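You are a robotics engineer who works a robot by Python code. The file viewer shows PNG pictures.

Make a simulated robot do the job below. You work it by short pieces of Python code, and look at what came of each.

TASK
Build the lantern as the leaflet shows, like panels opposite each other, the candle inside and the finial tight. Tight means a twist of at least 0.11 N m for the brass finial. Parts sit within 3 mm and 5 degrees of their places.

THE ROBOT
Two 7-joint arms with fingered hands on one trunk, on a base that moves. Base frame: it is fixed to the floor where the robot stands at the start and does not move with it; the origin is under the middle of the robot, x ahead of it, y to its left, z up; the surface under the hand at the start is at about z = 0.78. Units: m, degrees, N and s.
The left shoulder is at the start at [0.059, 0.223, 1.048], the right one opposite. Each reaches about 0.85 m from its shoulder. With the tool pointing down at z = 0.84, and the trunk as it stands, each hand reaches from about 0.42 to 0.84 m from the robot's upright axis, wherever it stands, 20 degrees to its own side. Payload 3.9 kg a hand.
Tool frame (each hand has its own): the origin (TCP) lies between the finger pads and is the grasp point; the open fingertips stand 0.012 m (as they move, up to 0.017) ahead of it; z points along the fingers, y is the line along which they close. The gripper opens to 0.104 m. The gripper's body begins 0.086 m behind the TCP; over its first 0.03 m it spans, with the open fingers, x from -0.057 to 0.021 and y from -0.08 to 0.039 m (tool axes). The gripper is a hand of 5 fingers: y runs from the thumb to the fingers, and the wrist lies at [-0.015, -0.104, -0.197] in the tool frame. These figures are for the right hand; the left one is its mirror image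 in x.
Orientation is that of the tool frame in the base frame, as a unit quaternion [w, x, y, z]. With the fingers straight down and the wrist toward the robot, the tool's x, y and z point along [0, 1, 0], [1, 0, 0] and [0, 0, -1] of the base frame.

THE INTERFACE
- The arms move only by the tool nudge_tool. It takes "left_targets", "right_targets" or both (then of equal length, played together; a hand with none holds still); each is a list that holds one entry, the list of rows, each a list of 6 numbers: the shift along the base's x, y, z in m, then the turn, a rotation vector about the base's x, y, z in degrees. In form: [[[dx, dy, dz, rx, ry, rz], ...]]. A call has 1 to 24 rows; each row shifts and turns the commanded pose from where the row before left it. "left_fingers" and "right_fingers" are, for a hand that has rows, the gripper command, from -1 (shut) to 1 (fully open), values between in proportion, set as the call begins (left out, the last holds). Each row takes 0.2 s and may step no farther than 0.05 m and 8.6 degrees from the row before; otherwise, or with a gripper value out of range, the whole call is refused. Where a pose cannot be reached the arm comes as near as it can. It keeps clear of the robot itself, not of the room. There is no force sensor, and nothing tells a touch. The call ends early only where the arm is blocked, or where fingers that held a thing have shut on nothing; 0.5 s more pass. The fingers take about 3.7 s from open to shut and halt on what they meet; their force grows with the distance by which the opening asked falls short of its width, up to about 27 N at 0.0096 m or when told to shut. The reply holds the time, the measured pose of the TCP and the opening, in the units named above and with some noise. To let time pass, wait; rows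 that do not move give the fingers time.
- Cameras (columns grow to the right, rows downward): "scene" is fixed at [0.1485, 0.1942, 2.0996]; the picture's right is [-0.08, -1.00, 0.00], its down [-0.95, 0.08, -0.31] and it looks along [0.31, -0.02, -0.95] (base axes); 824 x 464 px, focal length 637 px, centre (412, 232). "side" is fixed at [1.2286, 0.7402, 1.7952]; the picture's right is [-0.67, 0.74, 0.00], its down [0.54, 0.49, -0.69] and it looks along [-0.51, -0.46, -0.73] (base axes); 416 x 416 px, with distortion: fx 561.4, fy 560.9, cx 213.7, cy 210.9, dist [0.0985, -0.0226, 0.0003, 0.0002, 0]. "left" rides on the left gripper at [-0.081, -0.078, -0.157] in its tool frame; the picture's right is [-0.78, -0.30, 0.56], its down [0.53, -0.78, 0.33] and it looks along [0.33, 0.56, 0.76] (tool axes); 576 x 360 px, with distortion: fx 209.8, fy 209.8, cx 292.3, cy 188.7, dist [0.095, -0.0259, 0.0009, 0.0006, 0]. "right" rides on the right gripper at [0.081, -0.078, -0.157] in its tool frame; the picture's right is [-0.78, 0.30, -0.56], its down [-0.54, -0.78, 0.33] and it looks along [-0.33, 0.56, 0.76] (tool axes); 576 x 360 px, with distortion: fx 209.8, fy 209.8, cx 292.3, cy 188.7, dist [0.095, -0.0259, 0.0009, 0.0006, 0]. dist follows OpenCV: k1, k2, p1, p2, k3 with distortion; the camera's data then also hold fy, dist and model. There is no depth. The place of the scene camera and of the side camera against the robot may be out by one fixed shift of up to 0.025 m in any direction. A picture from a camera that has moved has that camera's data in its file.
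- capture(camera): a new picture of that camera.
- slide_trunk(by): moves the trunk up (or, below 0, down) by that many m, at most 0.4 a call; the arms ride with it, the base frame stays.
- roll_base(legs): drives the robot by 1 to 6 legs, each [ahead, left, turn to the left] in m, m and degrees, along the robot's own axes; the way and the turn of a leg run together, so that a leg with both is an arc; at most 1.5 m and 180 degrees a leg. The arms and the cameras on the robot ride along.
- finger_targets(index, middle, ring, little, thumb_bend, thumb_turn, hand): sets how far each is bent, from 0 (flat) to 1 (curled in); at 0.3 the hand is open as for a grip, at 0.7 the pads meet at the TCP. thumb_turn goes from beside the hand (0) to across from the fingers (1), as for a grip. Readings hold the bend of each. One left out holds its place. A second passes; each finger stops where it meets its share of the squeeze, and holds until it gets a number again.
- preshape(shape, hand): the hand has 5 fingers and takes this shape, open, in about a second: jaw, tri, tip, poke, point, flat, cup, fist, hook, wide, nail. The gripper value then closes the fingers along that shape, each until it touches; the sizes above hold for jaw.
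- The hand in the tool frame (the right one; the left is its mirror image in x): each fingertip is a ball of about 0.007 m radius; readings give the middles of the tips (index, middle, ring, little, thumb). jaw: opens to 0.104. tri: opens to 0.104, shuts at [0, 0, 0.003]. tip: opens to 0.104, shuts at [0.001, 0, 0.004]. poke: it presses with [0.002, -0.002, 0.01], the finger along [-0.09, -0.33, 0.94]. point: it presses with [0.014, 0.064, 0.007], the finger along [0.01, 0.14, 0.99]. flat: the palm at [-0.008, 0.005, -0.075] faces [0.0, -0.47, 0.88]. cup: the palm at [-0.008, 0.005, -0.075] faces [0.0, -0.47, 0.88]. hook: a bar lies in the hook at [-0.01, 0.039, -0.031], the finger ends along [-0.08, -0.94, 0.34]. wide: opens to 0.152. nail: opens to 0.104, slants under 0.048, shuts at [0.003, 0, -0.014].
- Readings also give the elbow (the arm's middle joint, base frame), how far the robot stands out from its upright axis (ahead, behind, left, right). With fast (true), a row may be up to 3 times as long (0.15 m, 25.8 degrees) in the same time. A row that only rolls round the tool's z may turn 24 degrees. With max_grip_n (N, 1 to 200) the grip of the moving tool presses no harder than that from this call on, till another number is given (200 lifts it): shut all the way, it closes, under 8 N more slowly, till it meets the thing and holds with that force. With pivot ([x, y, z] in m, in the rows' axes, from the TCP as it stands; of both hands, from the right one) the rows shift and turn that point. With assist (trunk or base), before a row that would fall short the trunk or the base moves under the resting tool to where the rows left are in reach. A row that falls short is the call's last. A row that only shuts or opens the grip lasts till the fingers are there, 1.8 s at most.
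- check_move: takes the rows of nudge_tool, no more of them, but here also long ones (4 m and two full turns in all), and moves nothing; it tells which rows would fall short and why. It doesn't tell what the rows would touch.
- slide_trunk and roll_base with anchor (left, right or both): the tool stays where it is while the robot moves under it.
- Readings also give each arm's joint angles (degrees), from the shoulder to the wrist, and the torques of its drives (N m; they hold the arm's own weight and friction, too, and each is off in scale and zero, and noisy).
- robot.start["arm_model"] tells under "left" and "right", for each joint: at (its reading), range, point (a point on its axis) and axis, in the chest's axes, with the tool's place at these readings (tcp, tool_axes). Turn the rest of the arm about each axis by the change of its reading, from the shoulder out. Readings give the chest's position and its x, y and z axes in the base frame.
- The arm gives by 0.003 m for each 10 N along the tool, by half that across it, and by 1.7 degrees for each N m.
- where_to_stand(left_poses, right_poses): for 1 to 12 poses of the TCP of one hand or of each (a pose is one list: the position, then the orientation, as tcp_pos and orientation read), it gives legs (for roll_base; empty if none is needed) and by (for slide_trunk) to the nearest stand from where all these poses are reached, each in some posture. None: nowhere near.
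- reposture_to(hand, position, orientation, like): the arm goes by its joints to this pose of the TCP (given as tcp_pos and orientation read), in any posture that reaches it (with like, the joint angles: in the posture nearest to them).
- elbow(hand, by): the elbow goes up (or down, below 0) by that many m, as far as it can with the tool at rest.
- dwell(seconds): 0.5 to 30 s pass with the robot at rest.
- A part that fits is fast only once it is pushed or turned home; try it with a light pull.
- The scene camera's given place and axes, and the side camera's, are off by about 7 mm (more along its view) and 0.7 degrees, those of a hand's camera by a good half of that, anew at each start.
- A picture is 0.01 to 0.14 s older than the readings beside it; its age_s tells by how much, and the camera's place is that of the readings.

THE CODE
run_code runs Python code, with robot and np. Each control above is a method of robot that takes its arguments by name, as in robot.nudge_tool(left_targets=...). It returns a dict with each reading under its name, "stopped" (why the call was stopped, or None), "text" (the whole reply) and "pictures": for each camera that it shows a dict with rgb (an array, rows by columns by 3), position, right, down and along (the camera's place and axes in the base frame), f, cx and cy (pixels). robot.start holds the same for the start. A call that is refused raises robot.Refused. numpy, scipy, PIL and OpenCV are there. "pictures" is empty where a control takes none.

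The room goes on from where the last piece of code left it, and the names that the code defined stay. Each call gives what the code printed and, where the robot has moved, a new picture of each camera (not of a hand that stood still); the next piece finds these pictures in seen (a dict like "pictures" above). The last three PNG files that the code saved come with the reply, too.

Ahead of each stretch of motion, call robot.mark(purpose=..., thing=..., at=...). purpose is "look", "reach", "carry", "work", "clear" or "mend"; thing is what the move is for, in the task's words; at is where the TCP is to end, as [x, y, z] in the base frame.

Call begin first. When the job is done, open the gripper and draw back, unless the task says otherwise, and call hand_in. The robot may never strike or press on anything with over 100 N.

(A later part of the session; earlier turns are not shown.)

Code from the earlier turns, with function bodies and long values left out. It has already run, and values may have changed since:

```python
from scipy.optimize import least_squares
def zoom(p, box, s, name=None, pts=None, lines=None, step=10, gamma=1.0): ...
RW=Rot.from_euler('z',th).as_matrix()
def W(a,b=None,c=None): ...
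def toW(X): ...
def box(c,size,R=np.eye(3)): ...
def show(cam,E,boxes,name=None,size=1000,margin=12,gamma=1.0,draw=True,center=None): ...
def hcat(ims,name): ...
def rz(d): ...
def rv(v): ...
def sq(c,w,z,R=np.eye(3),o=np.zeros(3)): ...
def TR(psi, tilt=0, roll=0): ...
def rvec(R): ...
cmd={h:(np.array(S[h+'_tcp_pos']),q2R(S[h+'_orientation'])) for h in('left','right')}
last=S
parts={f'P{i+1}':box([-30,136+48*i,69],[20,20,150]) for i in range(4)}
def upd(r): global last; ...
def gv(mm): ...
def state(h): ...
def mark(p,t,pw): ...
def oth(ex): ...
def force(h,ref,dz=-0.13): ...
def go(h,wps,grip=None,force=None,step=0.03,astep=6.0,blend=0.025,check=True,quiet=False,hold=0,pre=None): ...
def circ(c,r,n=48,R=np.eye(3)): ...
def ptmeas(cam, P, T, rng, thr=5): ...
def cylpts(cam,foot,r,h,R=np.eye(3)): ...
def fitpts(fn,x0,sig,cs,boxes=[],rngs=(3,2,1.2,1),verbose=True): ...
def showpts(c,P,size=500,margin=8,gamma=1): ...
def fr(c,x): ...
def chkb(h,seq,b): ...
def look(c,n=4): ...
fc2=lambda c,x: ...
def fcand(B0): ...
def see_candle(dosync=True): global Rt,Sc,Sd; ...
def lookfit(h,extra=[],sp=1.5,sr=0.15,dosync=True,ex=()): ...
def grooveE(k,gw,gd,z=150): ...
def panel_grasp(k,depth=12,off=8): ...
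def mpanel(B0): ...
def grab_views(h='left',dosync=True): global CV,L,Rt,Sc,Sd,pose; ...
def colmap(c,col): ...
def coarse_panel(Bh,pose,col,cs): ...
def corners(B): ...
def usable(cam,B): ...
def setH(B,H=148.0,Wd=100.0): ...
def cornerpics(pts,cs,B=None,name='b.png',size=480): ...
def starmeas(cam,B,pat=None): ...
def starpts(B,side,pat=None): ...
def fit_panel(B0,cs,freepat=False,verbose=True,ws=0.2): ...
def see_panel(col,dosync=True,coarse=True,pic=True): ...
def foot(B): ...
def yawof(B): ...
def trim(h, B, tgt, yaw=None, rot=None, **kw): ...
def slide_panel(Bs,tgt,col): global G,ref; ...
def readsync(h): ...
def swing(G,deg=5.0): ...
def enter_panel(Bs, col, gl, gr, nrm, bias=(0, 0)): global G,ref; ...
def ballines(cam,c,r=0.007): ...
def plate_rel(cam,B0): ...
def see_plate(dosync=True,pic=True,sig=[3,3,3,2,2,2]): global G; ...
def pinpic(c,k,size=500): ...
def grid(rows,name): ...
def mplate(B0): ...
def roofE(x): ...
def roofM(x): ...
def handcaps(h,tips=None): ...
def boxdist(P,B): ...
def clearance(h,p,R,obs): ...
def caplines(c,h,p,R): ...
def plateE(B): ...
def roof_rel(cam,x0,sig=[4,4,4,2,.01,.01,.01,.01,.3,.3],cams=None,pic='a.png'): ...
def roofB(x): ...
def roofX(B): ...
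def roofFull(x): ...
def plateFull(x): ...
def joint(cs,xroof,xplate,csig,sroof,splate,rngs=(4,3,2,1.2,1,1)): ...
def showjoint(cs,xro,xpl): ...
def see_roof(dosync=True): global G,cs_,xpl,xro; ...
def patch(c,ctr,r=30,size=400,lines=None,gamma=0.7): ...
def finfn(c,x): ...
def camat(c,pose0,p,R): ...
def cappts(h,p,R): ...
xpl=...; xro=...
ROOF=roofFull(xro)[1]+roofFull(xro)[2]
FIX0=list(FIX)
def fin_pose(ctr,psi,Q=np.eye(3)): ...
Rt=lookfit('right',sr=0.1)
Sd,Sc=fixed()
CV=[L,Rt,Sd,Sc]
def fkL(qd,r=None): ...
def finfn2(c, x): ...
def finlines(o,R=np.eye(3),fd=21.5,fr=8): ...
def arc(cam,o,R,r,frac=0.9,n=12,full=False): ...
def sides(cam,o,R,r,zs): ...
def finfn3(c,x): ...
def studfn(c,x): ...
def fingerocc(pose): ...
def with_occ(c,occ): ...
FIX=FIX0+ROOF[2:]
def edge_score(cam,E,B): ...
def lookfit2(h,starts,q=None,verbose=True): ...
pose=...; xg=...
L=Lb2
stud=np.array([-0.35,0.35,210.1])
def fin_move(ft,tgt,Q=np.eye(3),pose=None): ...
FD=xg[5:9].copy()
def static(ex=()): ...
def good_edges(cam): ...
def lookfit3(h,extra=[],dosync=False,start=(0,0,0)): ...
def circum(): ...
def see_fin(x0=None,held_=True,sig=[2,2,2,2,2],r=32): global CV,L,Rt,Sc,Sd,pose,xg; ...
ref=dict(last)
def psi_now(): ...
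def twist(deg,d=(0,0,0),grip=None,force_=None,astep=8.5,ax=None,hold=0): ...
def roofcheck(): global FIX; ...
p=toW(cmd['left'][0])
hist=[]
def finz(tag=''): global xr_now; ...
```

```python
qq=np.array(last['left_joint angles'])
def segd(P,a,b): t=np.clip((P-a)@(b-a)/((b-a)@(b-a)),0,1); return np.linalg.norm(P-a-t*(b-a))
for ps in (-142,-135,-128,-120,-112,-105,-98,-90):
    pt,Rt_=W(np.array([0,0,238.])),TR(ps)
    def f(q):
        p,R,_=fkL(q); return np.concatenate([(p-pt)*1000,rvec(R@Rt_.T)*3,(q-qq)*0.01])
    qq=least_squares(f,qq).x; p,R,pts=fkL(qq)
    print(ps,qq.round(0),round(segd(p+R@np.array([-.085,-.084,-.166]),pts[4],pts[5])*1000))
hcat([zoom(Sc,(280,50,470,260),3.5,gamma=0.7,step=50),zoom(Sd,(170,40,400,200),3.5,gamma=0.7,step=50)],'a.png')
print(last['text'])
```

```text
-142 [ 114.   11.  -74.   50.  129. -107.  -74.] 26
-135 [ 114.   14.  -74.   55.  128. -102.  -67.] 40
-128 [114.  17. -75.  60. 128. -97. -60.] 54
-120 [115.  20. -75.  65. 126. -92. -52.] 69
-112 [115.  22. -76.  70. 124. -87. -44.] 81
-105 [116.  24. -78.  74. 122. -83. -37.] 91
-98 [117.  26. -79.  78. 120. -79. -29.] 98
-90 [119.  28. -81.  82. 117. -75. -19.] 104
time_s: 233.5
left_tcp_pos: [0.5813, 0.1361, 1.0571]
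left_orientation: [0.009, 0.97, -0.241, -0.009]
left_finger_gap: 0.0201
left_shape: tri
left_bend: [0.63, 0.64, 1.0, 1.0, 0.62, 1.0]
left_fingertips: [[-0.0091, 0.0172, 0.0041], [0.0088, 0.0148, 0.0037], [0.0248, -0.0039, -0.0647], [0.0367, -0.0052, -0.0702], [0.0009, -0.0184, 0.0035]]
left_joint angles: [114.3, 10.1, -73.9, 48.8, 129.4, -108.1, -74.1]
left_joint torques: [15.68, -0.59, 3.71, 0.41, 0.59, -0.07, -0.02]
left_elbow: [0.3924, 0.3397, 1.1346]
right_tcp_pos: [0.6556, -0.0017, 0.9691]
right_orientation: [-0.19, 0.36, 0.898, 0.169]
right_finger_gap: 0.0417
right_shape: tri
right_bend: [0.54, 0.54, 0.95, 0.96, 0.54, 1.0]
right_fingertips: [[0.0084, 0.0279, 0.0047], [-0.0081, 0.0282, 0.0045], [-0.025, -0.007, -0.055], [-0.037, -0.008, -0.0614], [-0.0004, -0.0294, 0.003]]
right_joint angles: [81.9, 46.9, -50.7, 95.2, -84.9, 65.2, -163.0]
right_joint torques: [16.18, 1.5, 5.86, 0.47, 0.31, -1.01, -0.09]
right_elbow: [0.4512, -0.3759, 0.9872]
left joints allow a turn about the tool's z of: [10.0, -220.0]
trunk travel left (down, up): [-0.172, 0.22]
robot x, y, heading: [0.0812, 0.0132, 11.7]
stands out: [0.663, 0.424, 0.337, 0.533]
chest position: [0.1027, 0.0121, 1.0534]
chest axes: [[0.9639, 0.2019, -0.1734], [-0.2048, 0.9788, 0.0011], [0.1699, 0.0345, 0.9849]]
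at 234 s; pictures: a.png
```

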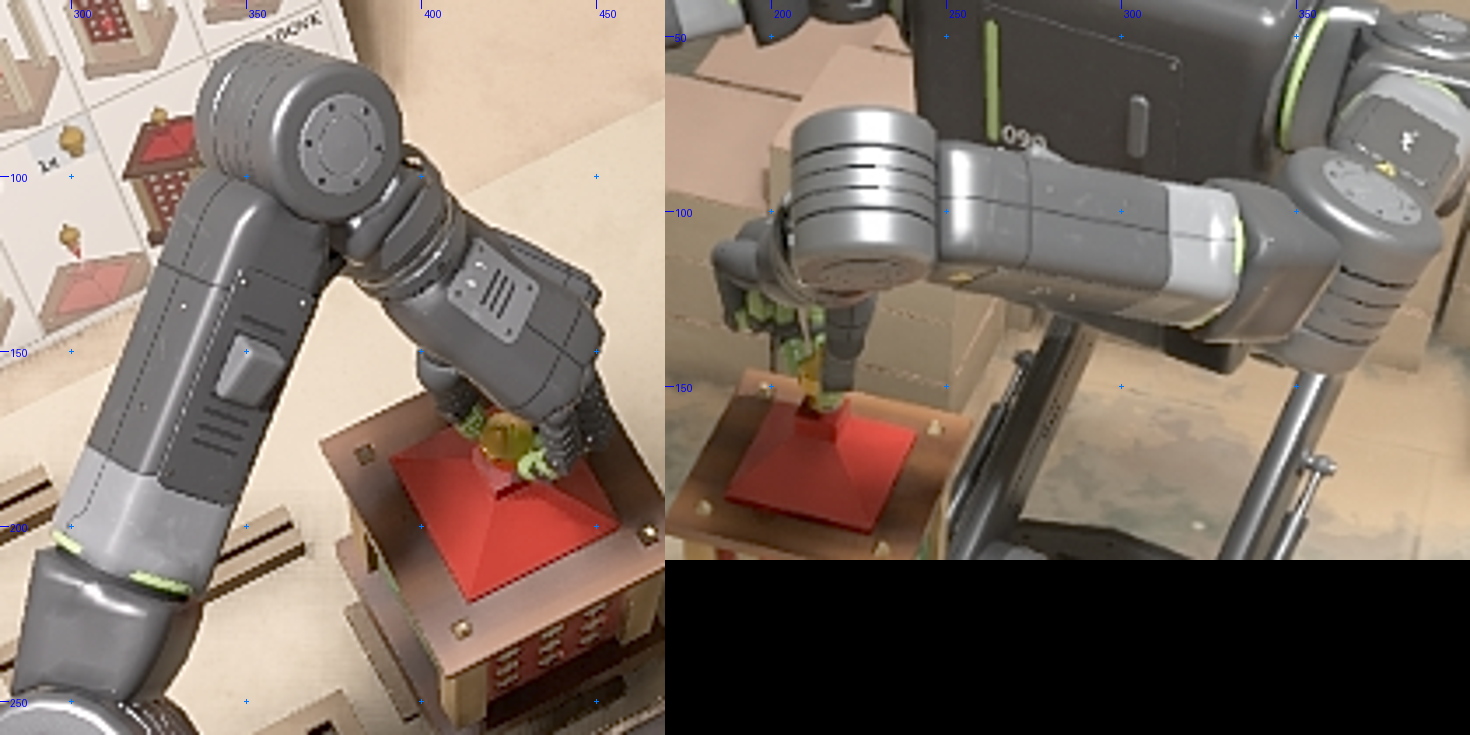

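```python
stud=np.array([-0.5,0.2,210.1]); cT=np.array([-0.5,0.45,3.6])
def grip_pose(psi,gap): return fin_pose([stud[0]+0.3,stud[1]+0.2,stud[2]+gap+21.2],psi)
gp=grip_pose(45,3.7)
mark('work','finial',gp[0])
go('left',[],pre=[(0,0,1.0),(0,0,1.0)],grip=gv(35),quiet=True)
print(last['left_finger_gap']); assert last['left_finger_gap']>0.031
go('left',[grip_pose(-80,3.7),grip_pose(-17,3.7),gp],astep=8.4,blend=0.0)
see_fin([stud[0],stud[1],213.8,0,0],sig=[.5,.5,2,.3,.3]); finz('free')
print('tips centre',(toW(pose[0])+RW.T@pose[1]@cT).round(2))
```

```text
0.0354
left t 240.6 W [ -2.3  -0.2 237.9] err [-1.4 -0.6 -0.7] [0.16 0.03 0.03] gap 0.0354 
  q [144.6, 0.8, -113.1, 76.4, 106.6, -103.4, 118.8] tau [12.94, 3.1, 3.25, -4.66, -0.56, -0.37, -0.01]
true [  12.  -157.2  149.4] true-cmd [ 0.3  0.1 -0.6] [ 0.05  0.02 -0.03] true-read [ 2.4 -0.2 -0.6] [ 0.1  -0.1   0.13]
true [ -1.    1.  239.4] true-cmd [-0.1  0.5  0.8] [ 0.12 -0.27  0.05] true-read [1.3 1.1 1.5] [-0.04 -0.29  0.01]
fit [ -0.69  -0.43 214.26   0.02   0.01   7.82  15.96  26.97  13.15] sd [0.1  0.14 0.1  0.24 0.23 0.01 0.01 0.01 0.01] [46, 40]
roof [ -0.29   0.43 166.08  -0.63  92.    25.9   30.3   43.9    0.23  -0.39   5.53]
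plate [ -0.68  -0.11 159.89  -0.3  149.88   9.21   0.04  -0.3 ]
cams [[-0.05, -0.3, -0.17, 0.06, -0.01, -0.02], [0.4, 0.15, -0.03, 0.01, -0.01, -0.0], [0.06, -0.1, 0.08, 0.0, -0.0, -0.01]]
[(87, 0.16), (122, 0.14), (177, 0.21), (33, 0.32), (47, 0.17), (99, 0.25), (7, 0.58), (26, 0.33), (48, 0.29)]
boss top [ -0.59   0.25 209.98] gap under the finial 3.95
tips centre [ -0.32   0.95 235.81]
at 241 s; pictures: scene, left, side, a.png
```

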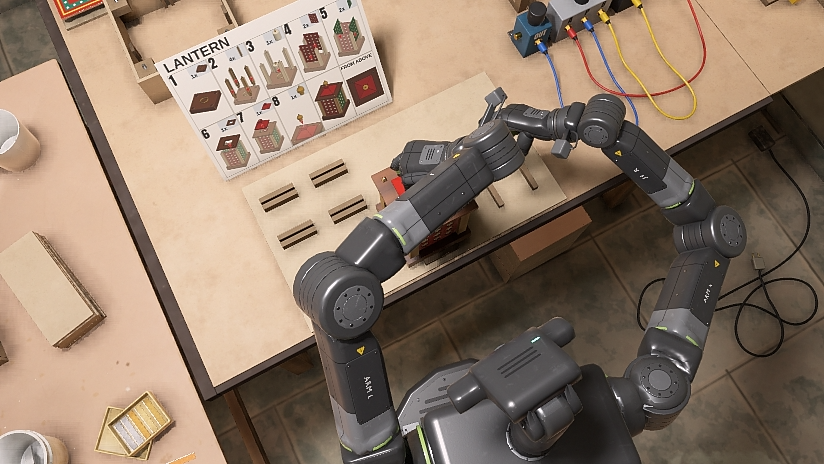

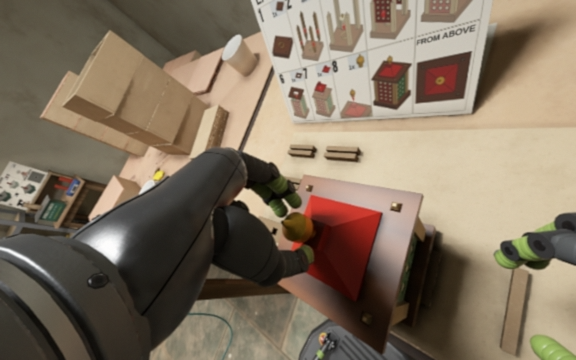

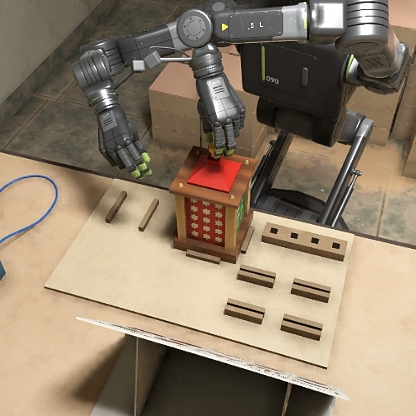

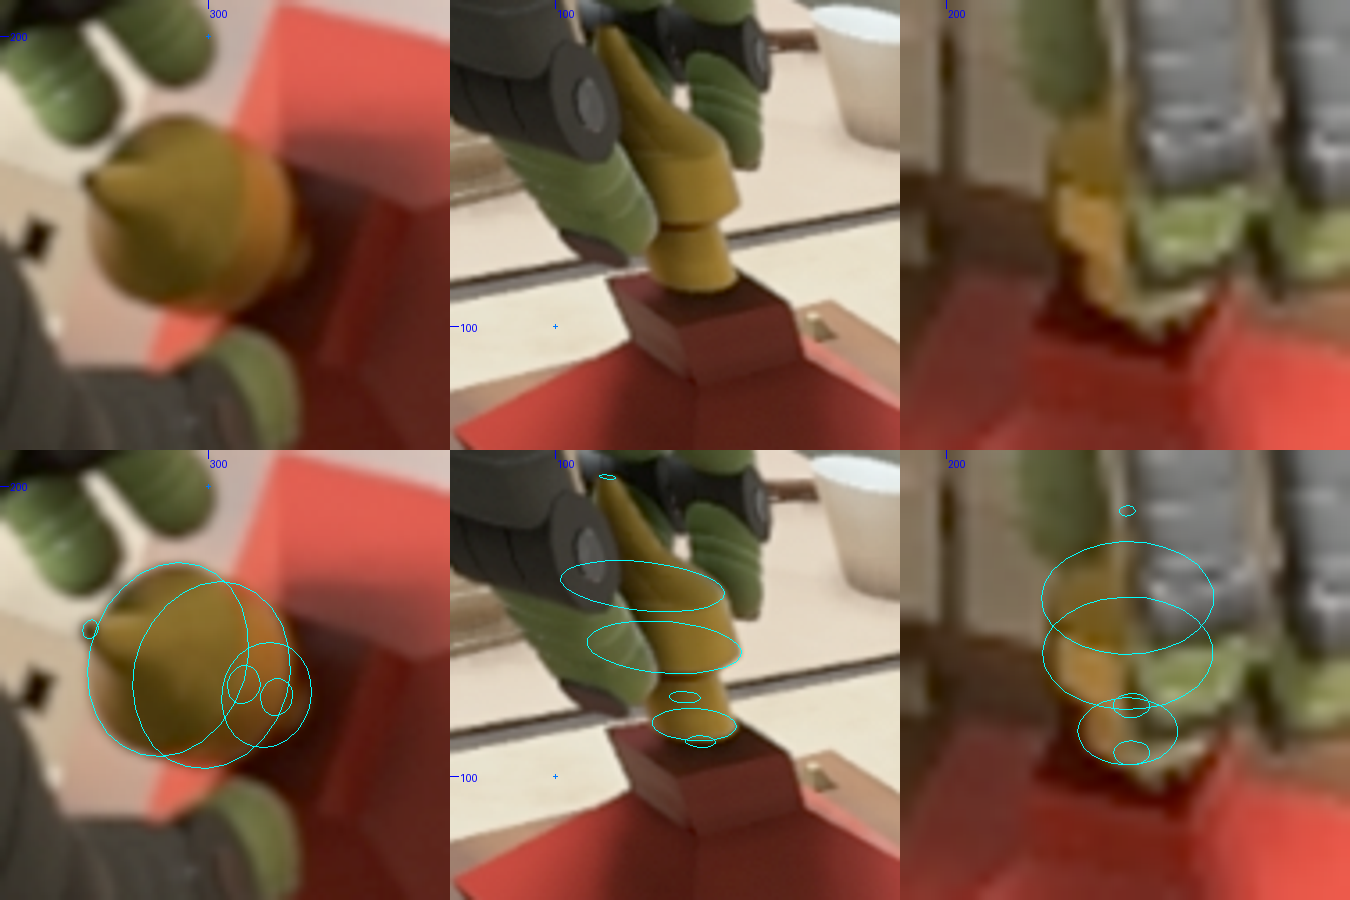

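```python
Rfree1=Rt
go('left',[],pre=[(-0.1,-0.6,-0.5)],grip=-1,force=9,hold=2)
print([last['left_fingertips'][i] for i in(0,1,4)])
c_=toW(cmd['left'][0])+RW.T@cmd['left'][1]@cT
twist(-165,(0,0,-1.5),ax=c_)
see_fin([stud[0],stud[1],213.2,0,0],sig=[.5,.5,2,.3,.3]); finz(344)
print('tips centre',(toW(pose[0])+RW.T@pose[1]@cT).round(2))
```

```text
left t 242.6 W [ -1.5  -0.8 238.2] err [-0.5 -0.6  0.1] [ 0.13  0.19 -0.08] gap 0.0218 
  q [144.4, 0.7, -113.1, 76.4, 106.6, -103.3, 118.8] tau [13.13, 4.39, 3.14, -4.44, -0.72, -0.36, 0.03]
[[-0.0077, 0.0181, 0.004], [0.0091, 0.0167, 0.0034], [0.0, -0.018, 0.0033]]
left t 247.3 W [  0.4  -1.  237. ] err [ 0.  -0.9  0.4] [-0.05  0.15  0.03] gap 0.0219 
  q [115.9, 19.7, -77.8, 65.1, 128.1, -90.8, -52.7] tau [15.09, -1.07, 5.08, -0.26, 0.74, 0.32, -0.06]
psi -120.0 tips [[-0.0089, 0.0168, 0.0033], [0.0091, 0.0167, 0.0034], [-0.0006, -0.0168, 0.0026]]
true [  11.9 -156.6  149.8] true-cmd [ 0.2  0.7 -0.2] [ 0.   -0.04  0.02] true-read [ 2.3  0.1 -0.4] [ 0.04 -0.15  0.19]
true [  0.4   1.3 237.6] true-cmd [0.  1.4 1. ] [-0.12 -0.07  0.25] true-read [-0.   2.3  0.7] [-0.07 -0.22  0.21]
fit [ -0.37   0.5  213.28  -0.05   0.04   7.82  15.96  26.97  13.15] sd [0.11 0.15 0.09 0.27 0.25 0.01 0.01 0.01 0.01] [30, 20]
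roof [ -0.35   0.22 166.23  -0.81  92.    25.9   30.3   43.9    0.23  -0.39   5.53]
plate [ -0.65  -0.13 159.84  -0.19 149.87   9.21  -0.05  -0.22]
cams [[0.03, -0.13, -0.14, 0.02, -0.01, 0.01], [0.28, 0.28, 0.01, 0.01, -0.01, -0.0], [-0.1, 0.12, 0.14, 0.01, 0.0, 0.0]]
[(96, 0.18), (125, 0.23), (179, 0.24), (26, 0.29), (44, 0.29), (90, 0.23), (32, 0.24), (33, 0.34), (70, 0.19)]
boss top [ -0.65   0.04 210.13] gap under the finial 3.33
tips centre [ -0.26   1.16 234.04]
at 247 s; pictures: scene, left, side, a.png
```

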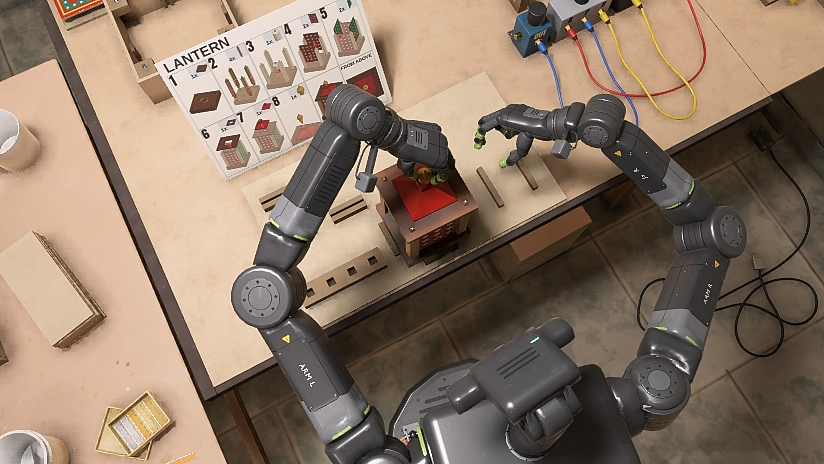

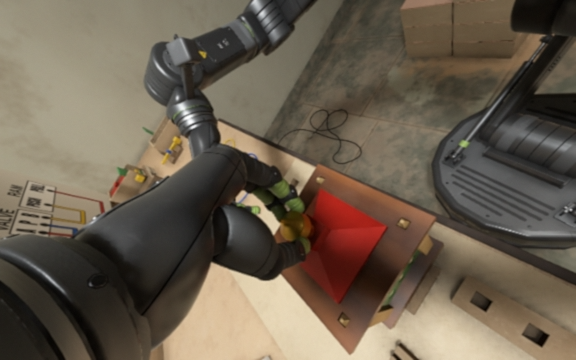

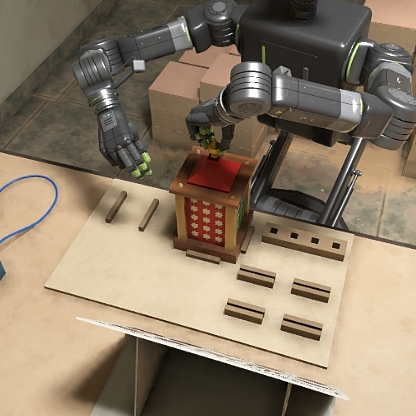

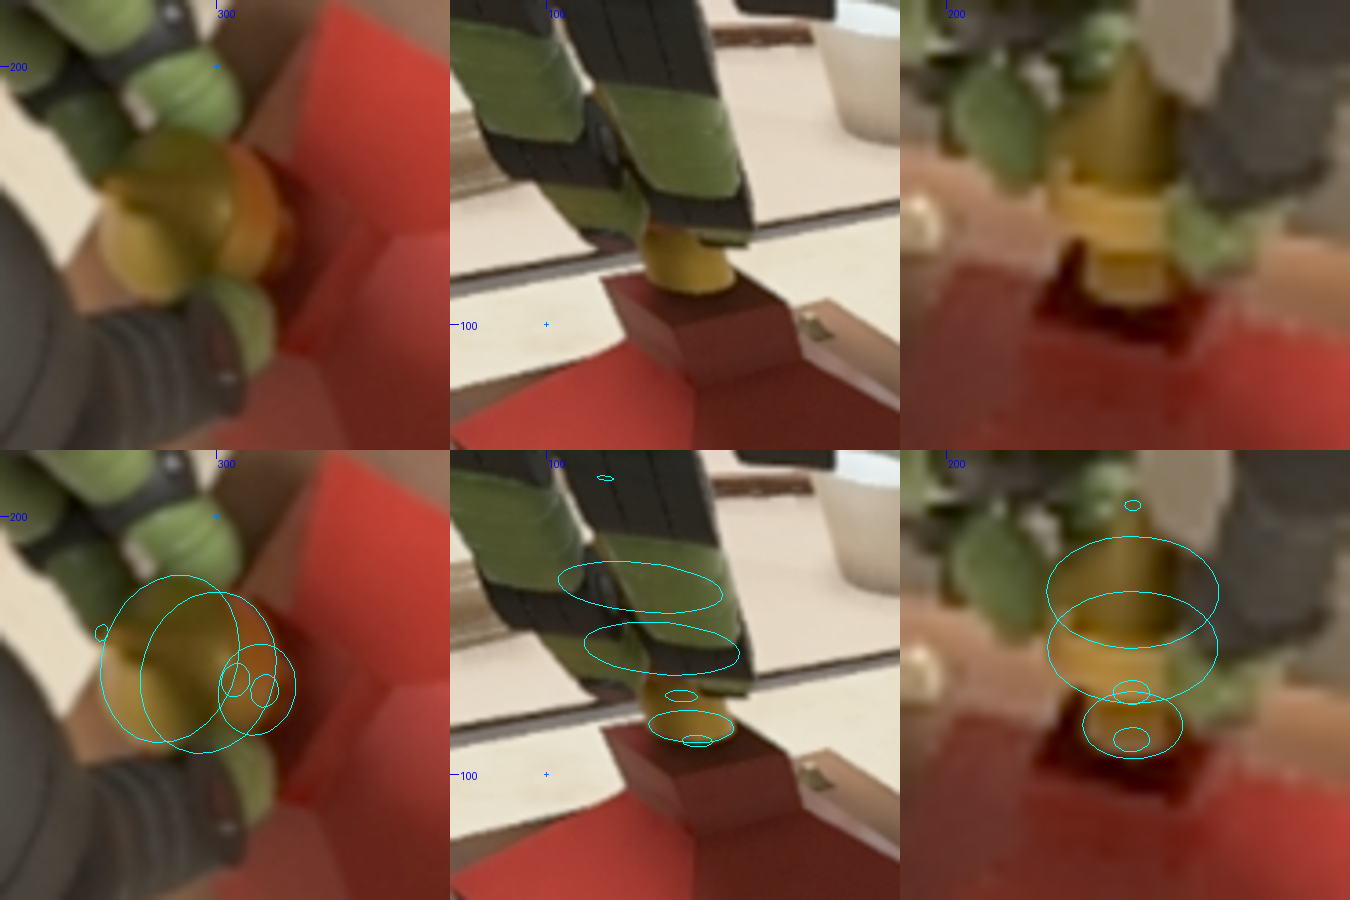

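```python
import io,contextlib
def quiet(f,*a,**k):
    with contextlib.redirect_stdout(io.StringIO()): return f(*a,**k)
def measure_fin(tag,gap):
    quiet(see_fin,[stud[0],stud[1],stud[2]+gap,0,0],sig=[.5,.5,2,.3,.3]); g=quiet(finz,tag)
    c=toW(pose[0])+RW.T@pose[1]@cT; a,b=xr_now
    print(tag,'gap',round(g,2),'grip centre',c.round(2),'roof',a[[0,1,2,3,8,9]].round(2),'plate',b[:4].round(2),'tips x',[round(last['left_fingertips'][i][0]*1000,1) for i in(0,1,4)],'open',last['left_finger_gap'],'tau7',last['left_joint torques'][6],'t',last['time_s'])
    return g,c
def rollback(psi,up=0.8):
    go('left',[],pre=[(0,0,up)],grip=gv(36),quiet=True,hold=1); assert last['left_finger_gap']>0.032
    deg=psi-psi_now(); w=np.array([.5,.85]+[1]*(int(np.ceil(deg/16))-2)+[.85,.5]); w=w/w.sum()*deg
    z=-cmd['left'][1][:,2]; rows=[[0.,0.,0.,*map(float,z*a)] for a in w]
    t=robot.check_move(left_targets=[rows])['text']; assert t.startswith('every'),t
    r=upd(robot.nudge_tool(left_targets=[rows]))
    if r['stopped']: print(r['text']); readsync('left'); raise RuntimeError('stopped')
    cmd['left']=(cmd['left'][0],rv(z*deg)@cmd['left'][1])
def regrip(g,c,f=9,bias=(0,-0.3)):
    d=np.array([stud[0]+bias[0],stud[1]+bias[1],stud[2]+g+21.2])-c; print('  trim',d.round(2)); assert np.abs(d).max()<3
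    go('left',[],pre=[tuple(d)],grip=-1,force=f,hold=1,quiet=True); assert 0.018<last['left_finger_gap']<0.026
def screw(deg,dz=None,**k):
    c_=toW(cmd['left'][0])+RW.T@cmd['left'][1]@cT
    quiet(twist,deg,(0,0,deg/174*1.2 if dz is None else dz),ax=c_,**k)
cT=np.array([-0.4,0.7,3.6]); turned=344; gap=3.3
rollback(54); gap,c=measure_fin('free',gap)
regrip(gap,c); screw(-174); turned+=174; g2,c=measure_fin(turned,gap-0.4)
```

```text
free gap 3.39 grip centre [  0.03   0.31 234.27] roof [ -0.26   0.27 166.14  -0.61   0.15  -0.43] plate [ -0.82  -0.12 159.93  -0.34] tips x [-9.0, 9.1, 0.1] open 0.036 tau7 0.06 t 252.1
  trim [-0.53 -0.41  0.42]
518 gap 2.87 grip centre [ -2.35   0.76 233.05] roof [ -0.16   0.12 166.23  -1.17   0.17  -0.7 ] plate [ -0.22  -0.34 159.93  -0.14] tips x [-8.3, 8.7, -0.4] open 0.0196 tau7 -0.12 t 258.6
at 259 s; pictures: scene, side, a.png
```

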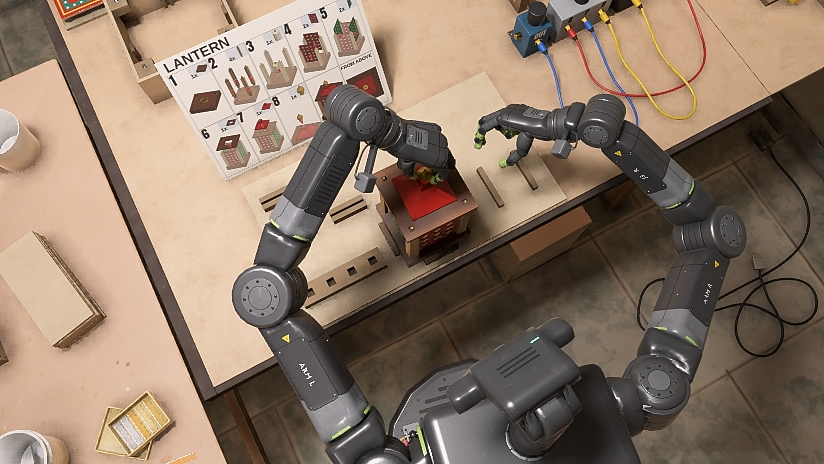

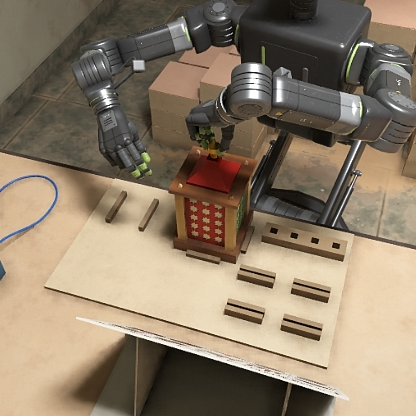

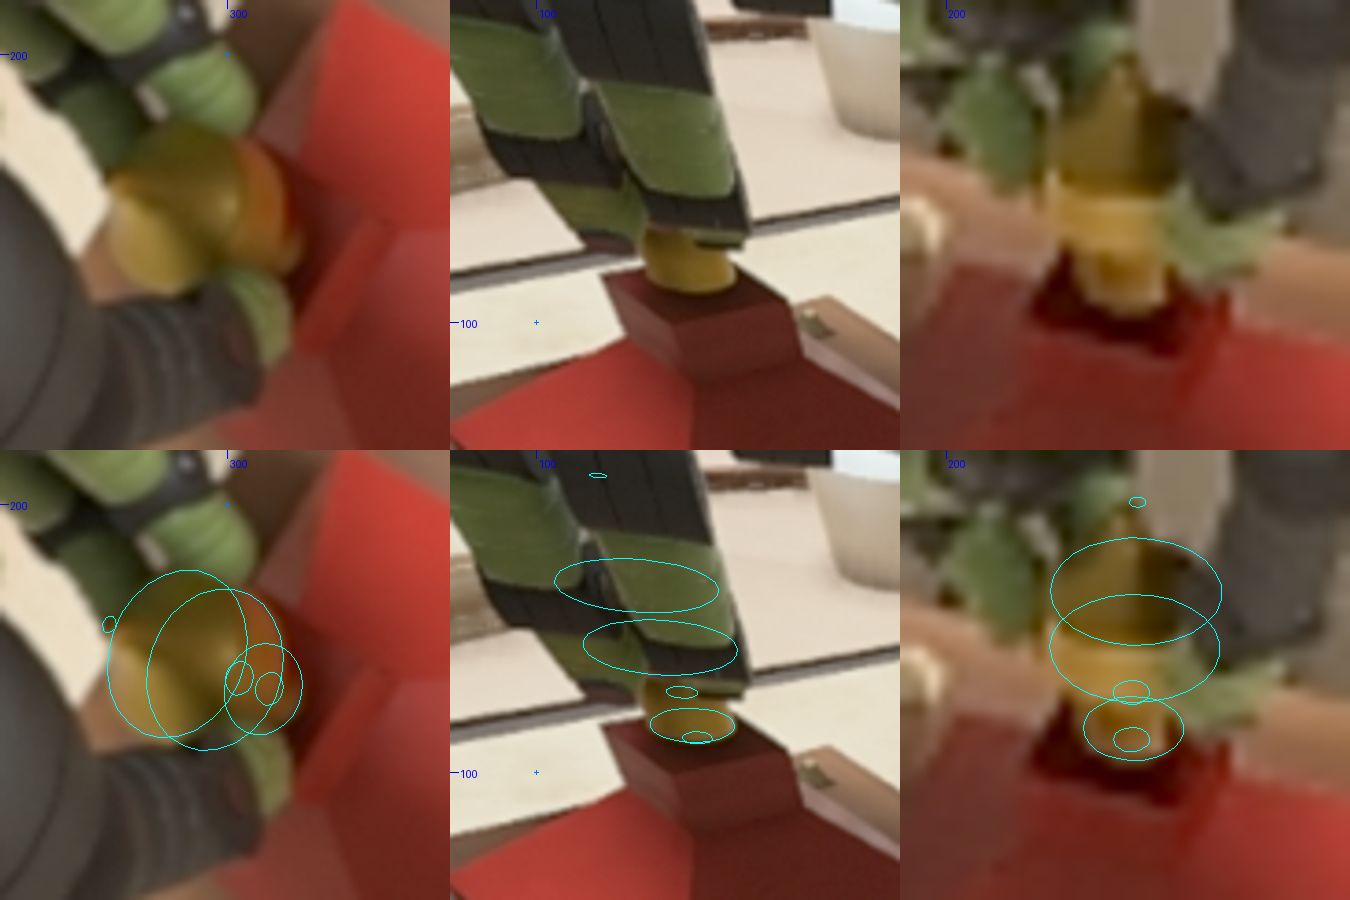

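```python
drift=np.array([1.2,-0.4])
def screw(deg,dz=None,**k):
    c_=toW(cmd['left'][0])+RW.T@cmd['left'][1]@cT; s=-deg/174
    quiet(twist,deg,(drift[0]*s,drift[1]*s,-1.2*s if dz is None else dz),ax=c_,**k)
rollback(54); gap,c=measure_fin('free',g2)
regrip(gap,c); screw(-174); turned+=174; g2,c=measure_fin(turned,gap-0.5)
```

```text
free gap 2.95 grip centre [  1.34   1.48 232.58] roof [ -0.26   0.25 166.17  -0.96   0.1   -0.5 ] plate [ -0.64  -0.08 159.96  -0.29] tips x [-9.3, 9.2, 0.2] open 0.0357 tau7 -0.04 t 263.5
  trim [-1.84 -1.58  1.67]
692 gap 2.4 grip centre [ -2.16  -0.44 233.11] roof [  0.1   -0.19 166.34  -1.97   0.2   -0.61] plate [  0.52   0.02 159.89  -0.06] tips x [-9.3, 8.9, -0.2] open 0.0191 tau7 -0.02 t 269.3
at 269 s; pictures: scene, side, a.png
```

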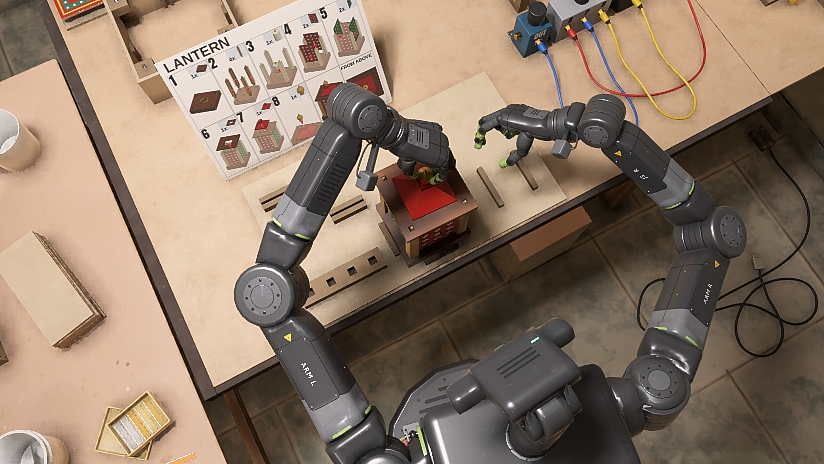

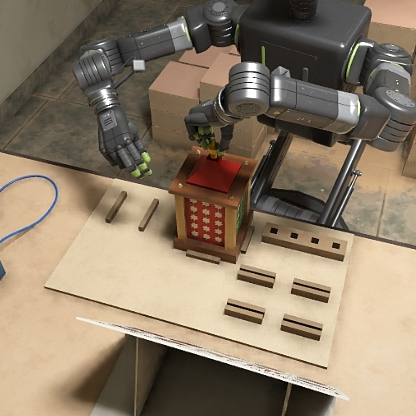

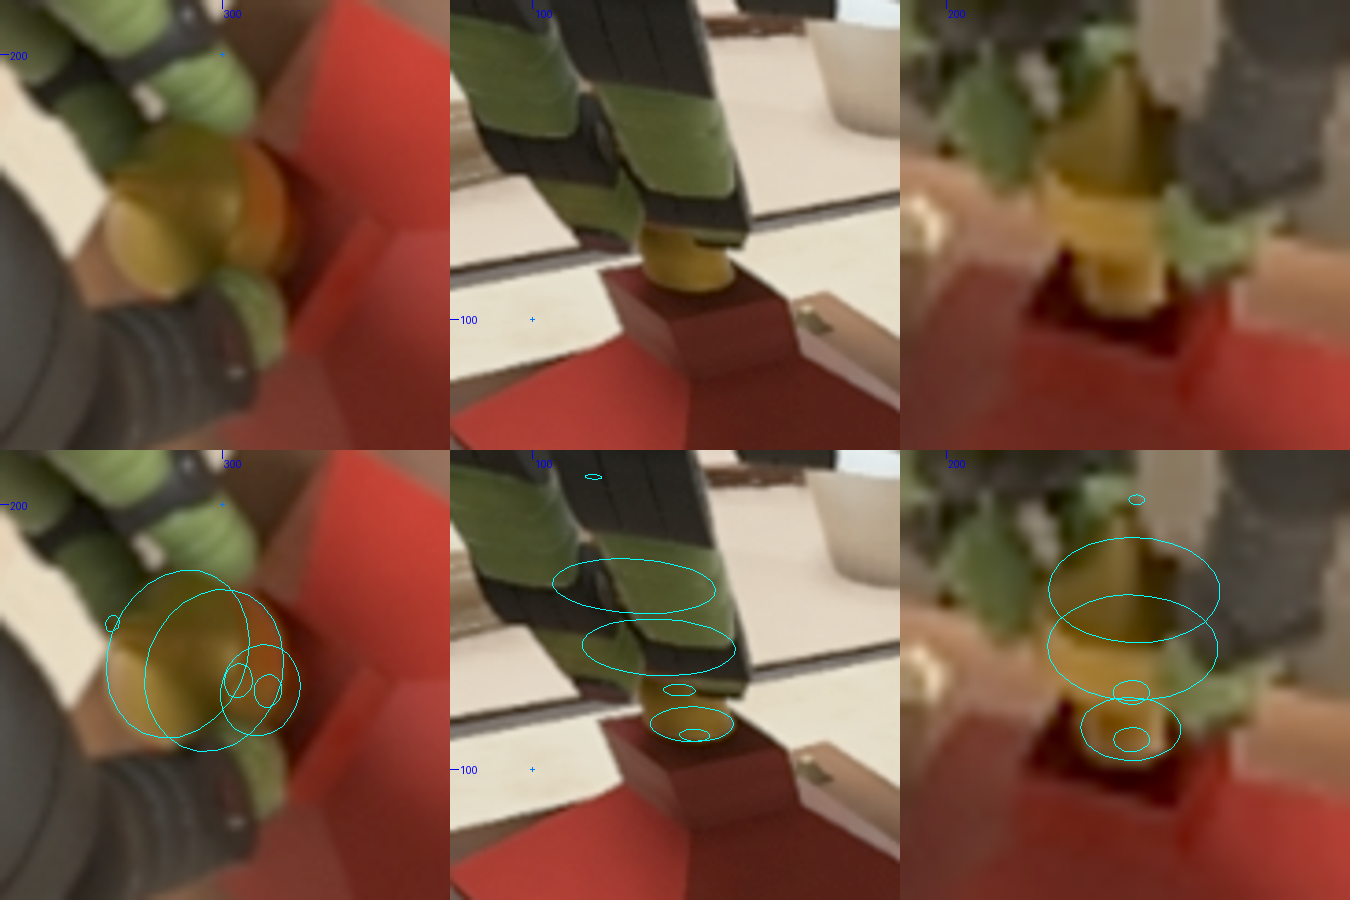

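```python
def update_top():
    global xro,xpl,ROOF,FIX,stud
    xro,xpl=xr_now[0].copy(),xr_now[1].copy(); parts['plate']=plateFull(xpl)[1][0]; ROOF=roofFull(xro)[1]+roofFull(xro)[2]; FIX=FIX0+ROOF[2:]
    K=ROOF[0]; stud=K[0]+K[2][:,2]*K[1][2]
update_top()
state('left'); print('cmd centre',toW(cmd['left'][0])+RW.T@cmd['left'][1]@cT, last['left_fingertips'])
see_fin([stud[0],stud[1],stud[2]+2.4,0,0],sig=[.5,.5,2,1,1]); finz('chk')
print('centre',toW(pose[0])+RW.T@pose[1]@cT)
E,Bx=static()
hcat([show(c,E,Bx+FIX,size=800,margin=8,gamma=0.6,center=np.array(sq((0,0),150,160)+sq((0,0),30,260)+sq((0,0),150,0)).reshape(-1,3)) for c in (L,Rt)],'b.png')
```

```text
left t 269.3 W [  0.2  -2.4 236.6] err [-1.9 -1.4 -1.3] [ 0.    0.   -0.54] gap 0.0191 
  q [115.3, 19.1, -76.5, 64.5, 127.0, -91.6, -52.8] tau [15.91, 0.44, 4.53, -0.53, 0.38, 0.58, -0.02]
cmd centre [  1.3552  -1.3795 234.2902] [[-0.0093, 0.0146, 0.004], [0.0089, 0.0162, 0.0034], [0.0244, -0.0042, -0.066], [0.0379, -0.0057, -0.0701], [-0.0002, -0.0176, 0.003]]
true [  12.  -156.5  150.2] true-cmd [0.2 0.8 0.2] [-0.08 -0.25  0.36] true-read [ 2.6  0.3 -0.3] [-0.04 -0.37  0.53]
true [ -0.   -0.  236.8] true-cmd [-2.1  0.9 -1.1] [-0.15 -0.25  0.2 ] true-read [-0.2  2.4  0.2] [-0.15 -0.25  0.74]
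fit [ -0.02  -0.07 212.32  -0.41  -0.42   7.82  15.96  26.97  13.15] sd [0.14 0.21 0.09 0.57 0.49 0.01 0.01 0.01 0.01] [25, 18]
roof [  0.18  -0.21 166.32  -2.08  92.    25.9   30.3   43.9    0.19  -0.61   5.53]
plate [  0.59   0.02 159.87  -0.2  149.87   9.21  -0.05  -0.35]
cams [[-0.27, 0.04, -0.09, 0.01, 0.0, -0.09], [0.02, 0.29, 0.04, 0.01, -0.0, -0.01], [-0.7, -0.01, -0.03, 0.0, 0.0, 0.0]]
[(93, 0.14), (117, 0.25), (180, 0.23), (28, 0.34), (44, 0.3), (91, 0.26), (32, 0.24), (31, 0.47), (70, 0.21)]
boss top [ -0.28  -0.36 210.22] gap under the finial 2.36
centre [ -0.7228  -0.4428 233.1991]
at 269 s; pictures: a.png, b.png
```

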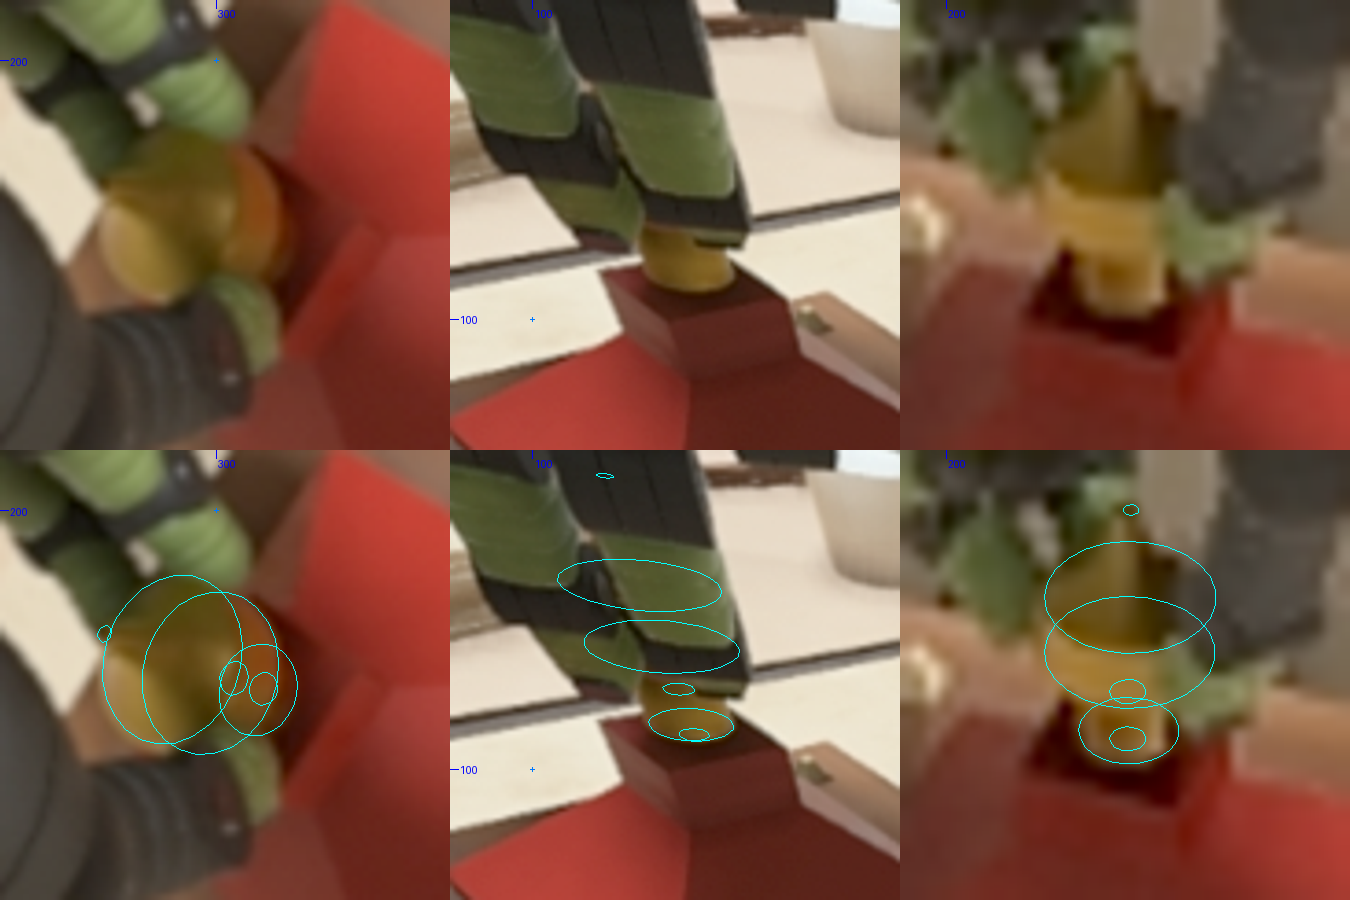

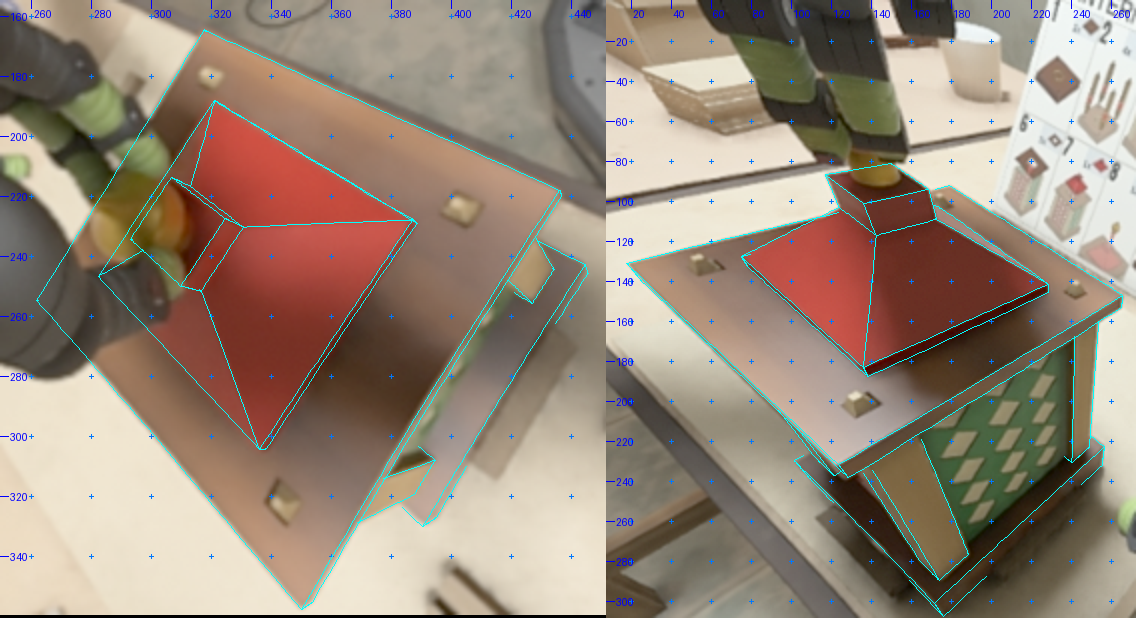

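```python
update_top()
def measure_fin(tag,gap):
    for it in range(2):
        quiet(see_fin,[stud[0],stud[1],stud[2]+gap,0,0],sig=[.5,.5,2,.5,.5]); g=quiet(finz,tag); old=np.r_[xro[[0,1,3]],xpl[[0,1,3]]]; update_top()
        if np.abs(old-np.r_[xro[[0,1,3]],xpl[[0,1,3]]]).max()<0.35: break
    c=toW(pose[0])+RW.T@pose[1]@cT; a,b=xr_now
    print(tag,'gap',round(g,2),'grip centre',c.round(2),'stud',stud.round(2),'roof',a[[0,1,2,3,8,9]].round(2),'plate',b[:4].round(2),'tips x',[round(last['left_fingertips'][i][0]*1000,1) for i in(0,1,4)],'open',last['left_finger_gap'],'tau7',last['left_joint torques'][6],'t',last['time_s'])
    return g,c
drift=np.array([0.6,-0.2])
rollback(54,up=1.3); gap,c=measure_fin('free',2.4)
regrip(gap,c,bias=(0,0)); screw(-174); turned+=174; g2,c=measure_fin(turned,gap-0.5)
```

```text
Traceback (most recent call last):
  File "code145", line 10, in <module>
    rollback(54,up=1.3); gap,c=measure_fin('free',2.4)
    ~~~~~~~~^^^^^^^^^^^
  File "code142", line 10, in rollback
    go('left',[],pre=[(0,0,up)],grip=gv(36),quiet=True,hold=1); assert last['left_finger_gap']>0.032
                                                                       ^^^^^^^^^^^^^^^^^^^^^^^^^^^^^
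AssertionError
at 270 s; pictures: scene, left, side
```

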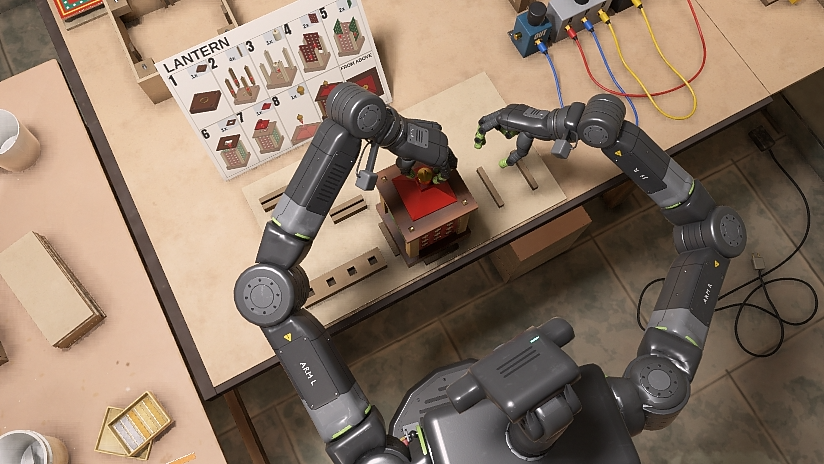

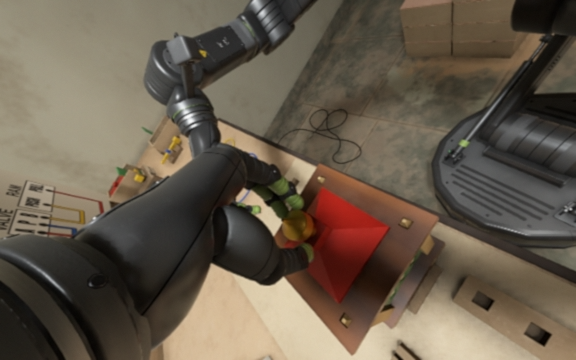

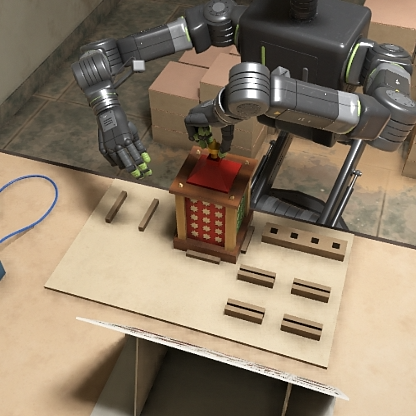

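```python
print(last['left_finger_gap'],last['left_fingertips'],last['time_s'])
q=look('left'); zoom(q,(250,170,340,290),6,'a.png',gamma=0.7)
```

```text
0.0307 [[-0.0086, 0.0239, 0.0031], [0.0078, 0.0228, 0.0044], [0.0252, -0.0045, -0.0641], [0.0366, -0.0074, -0.0685], [-0.0002, -0.0244, 0.0034]] 270.2
at 270 s; pictures: a.png
```

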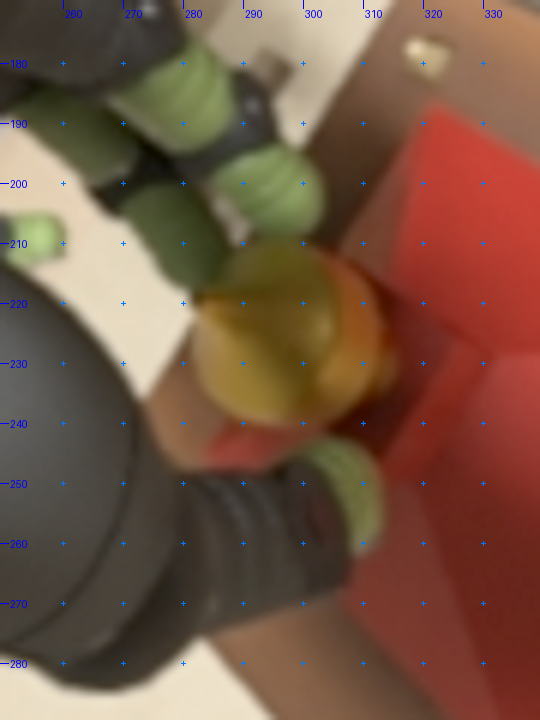

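```python
def rollback(psi,up=1.2,opened=False):
    if not opened: go('left',[],pre=[(0,0,up)],grip=gv(36),quiet=True,hold=1); assert last['left_finger_gap']>0.028
    deg=psi-psi_now(); w=np.array([.5,.85]+[1]*(int(np.ceil(deg/16))-2)+[.85,.5]); w=w/w.sum()*deg
    z=-cmd['left'][1][:,2]; rows=[[0.,0.,0.,*map(float,z*a)] for a in w]
    t=robot.check_move(left_targets=[rows])['text']; assert t.startswith('every'),t
    r=upd(robot.nudge_tool(left_targets=[rows]))
    if r['stopped']: print(r['text']); readsync('left'); raise RuntimeError('stopped')
    cmd['left']=(cmd['left'][0],rv(z*deg)@cmd['left'][1])
rollback(54,opened=True); gap,c=measure_fin('free',2.4)
regrip(gap,c,bias=(0,0)); screw(-174); turned+=174; g2,c=measure_fin(turned,gap-0.5)
```

```text
free gap 2.47 grip centre [  2.84   0.05 233.47] stud [ -0.13  -0.18 210.14] roof [  0.1   -0.03 166.24  -2.07   0.19  -0.3 ] plate [  0.11   0.08 160.02  -0.52] tips x [-9.2, 7.7, 0.4] open 0.0355 tau7 0.03 t 273.2
  trim [-2.97 -0.23  0.35]
866 gap 1.85 grip centre [ -0.56   0.02 233.18] stud [ -0.32  -0.68 210.45] roof [  0.06  -0.58 166.55  -2.15   0.13  -0.49] plate [  0.41  -0.33 160.09  -0.32] tips x [-8.8, 9.5, -0.1] open 0.0179 tau7 -0.03 t 278.9
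at 279 s; pictures: scene, left, side, a.png
```

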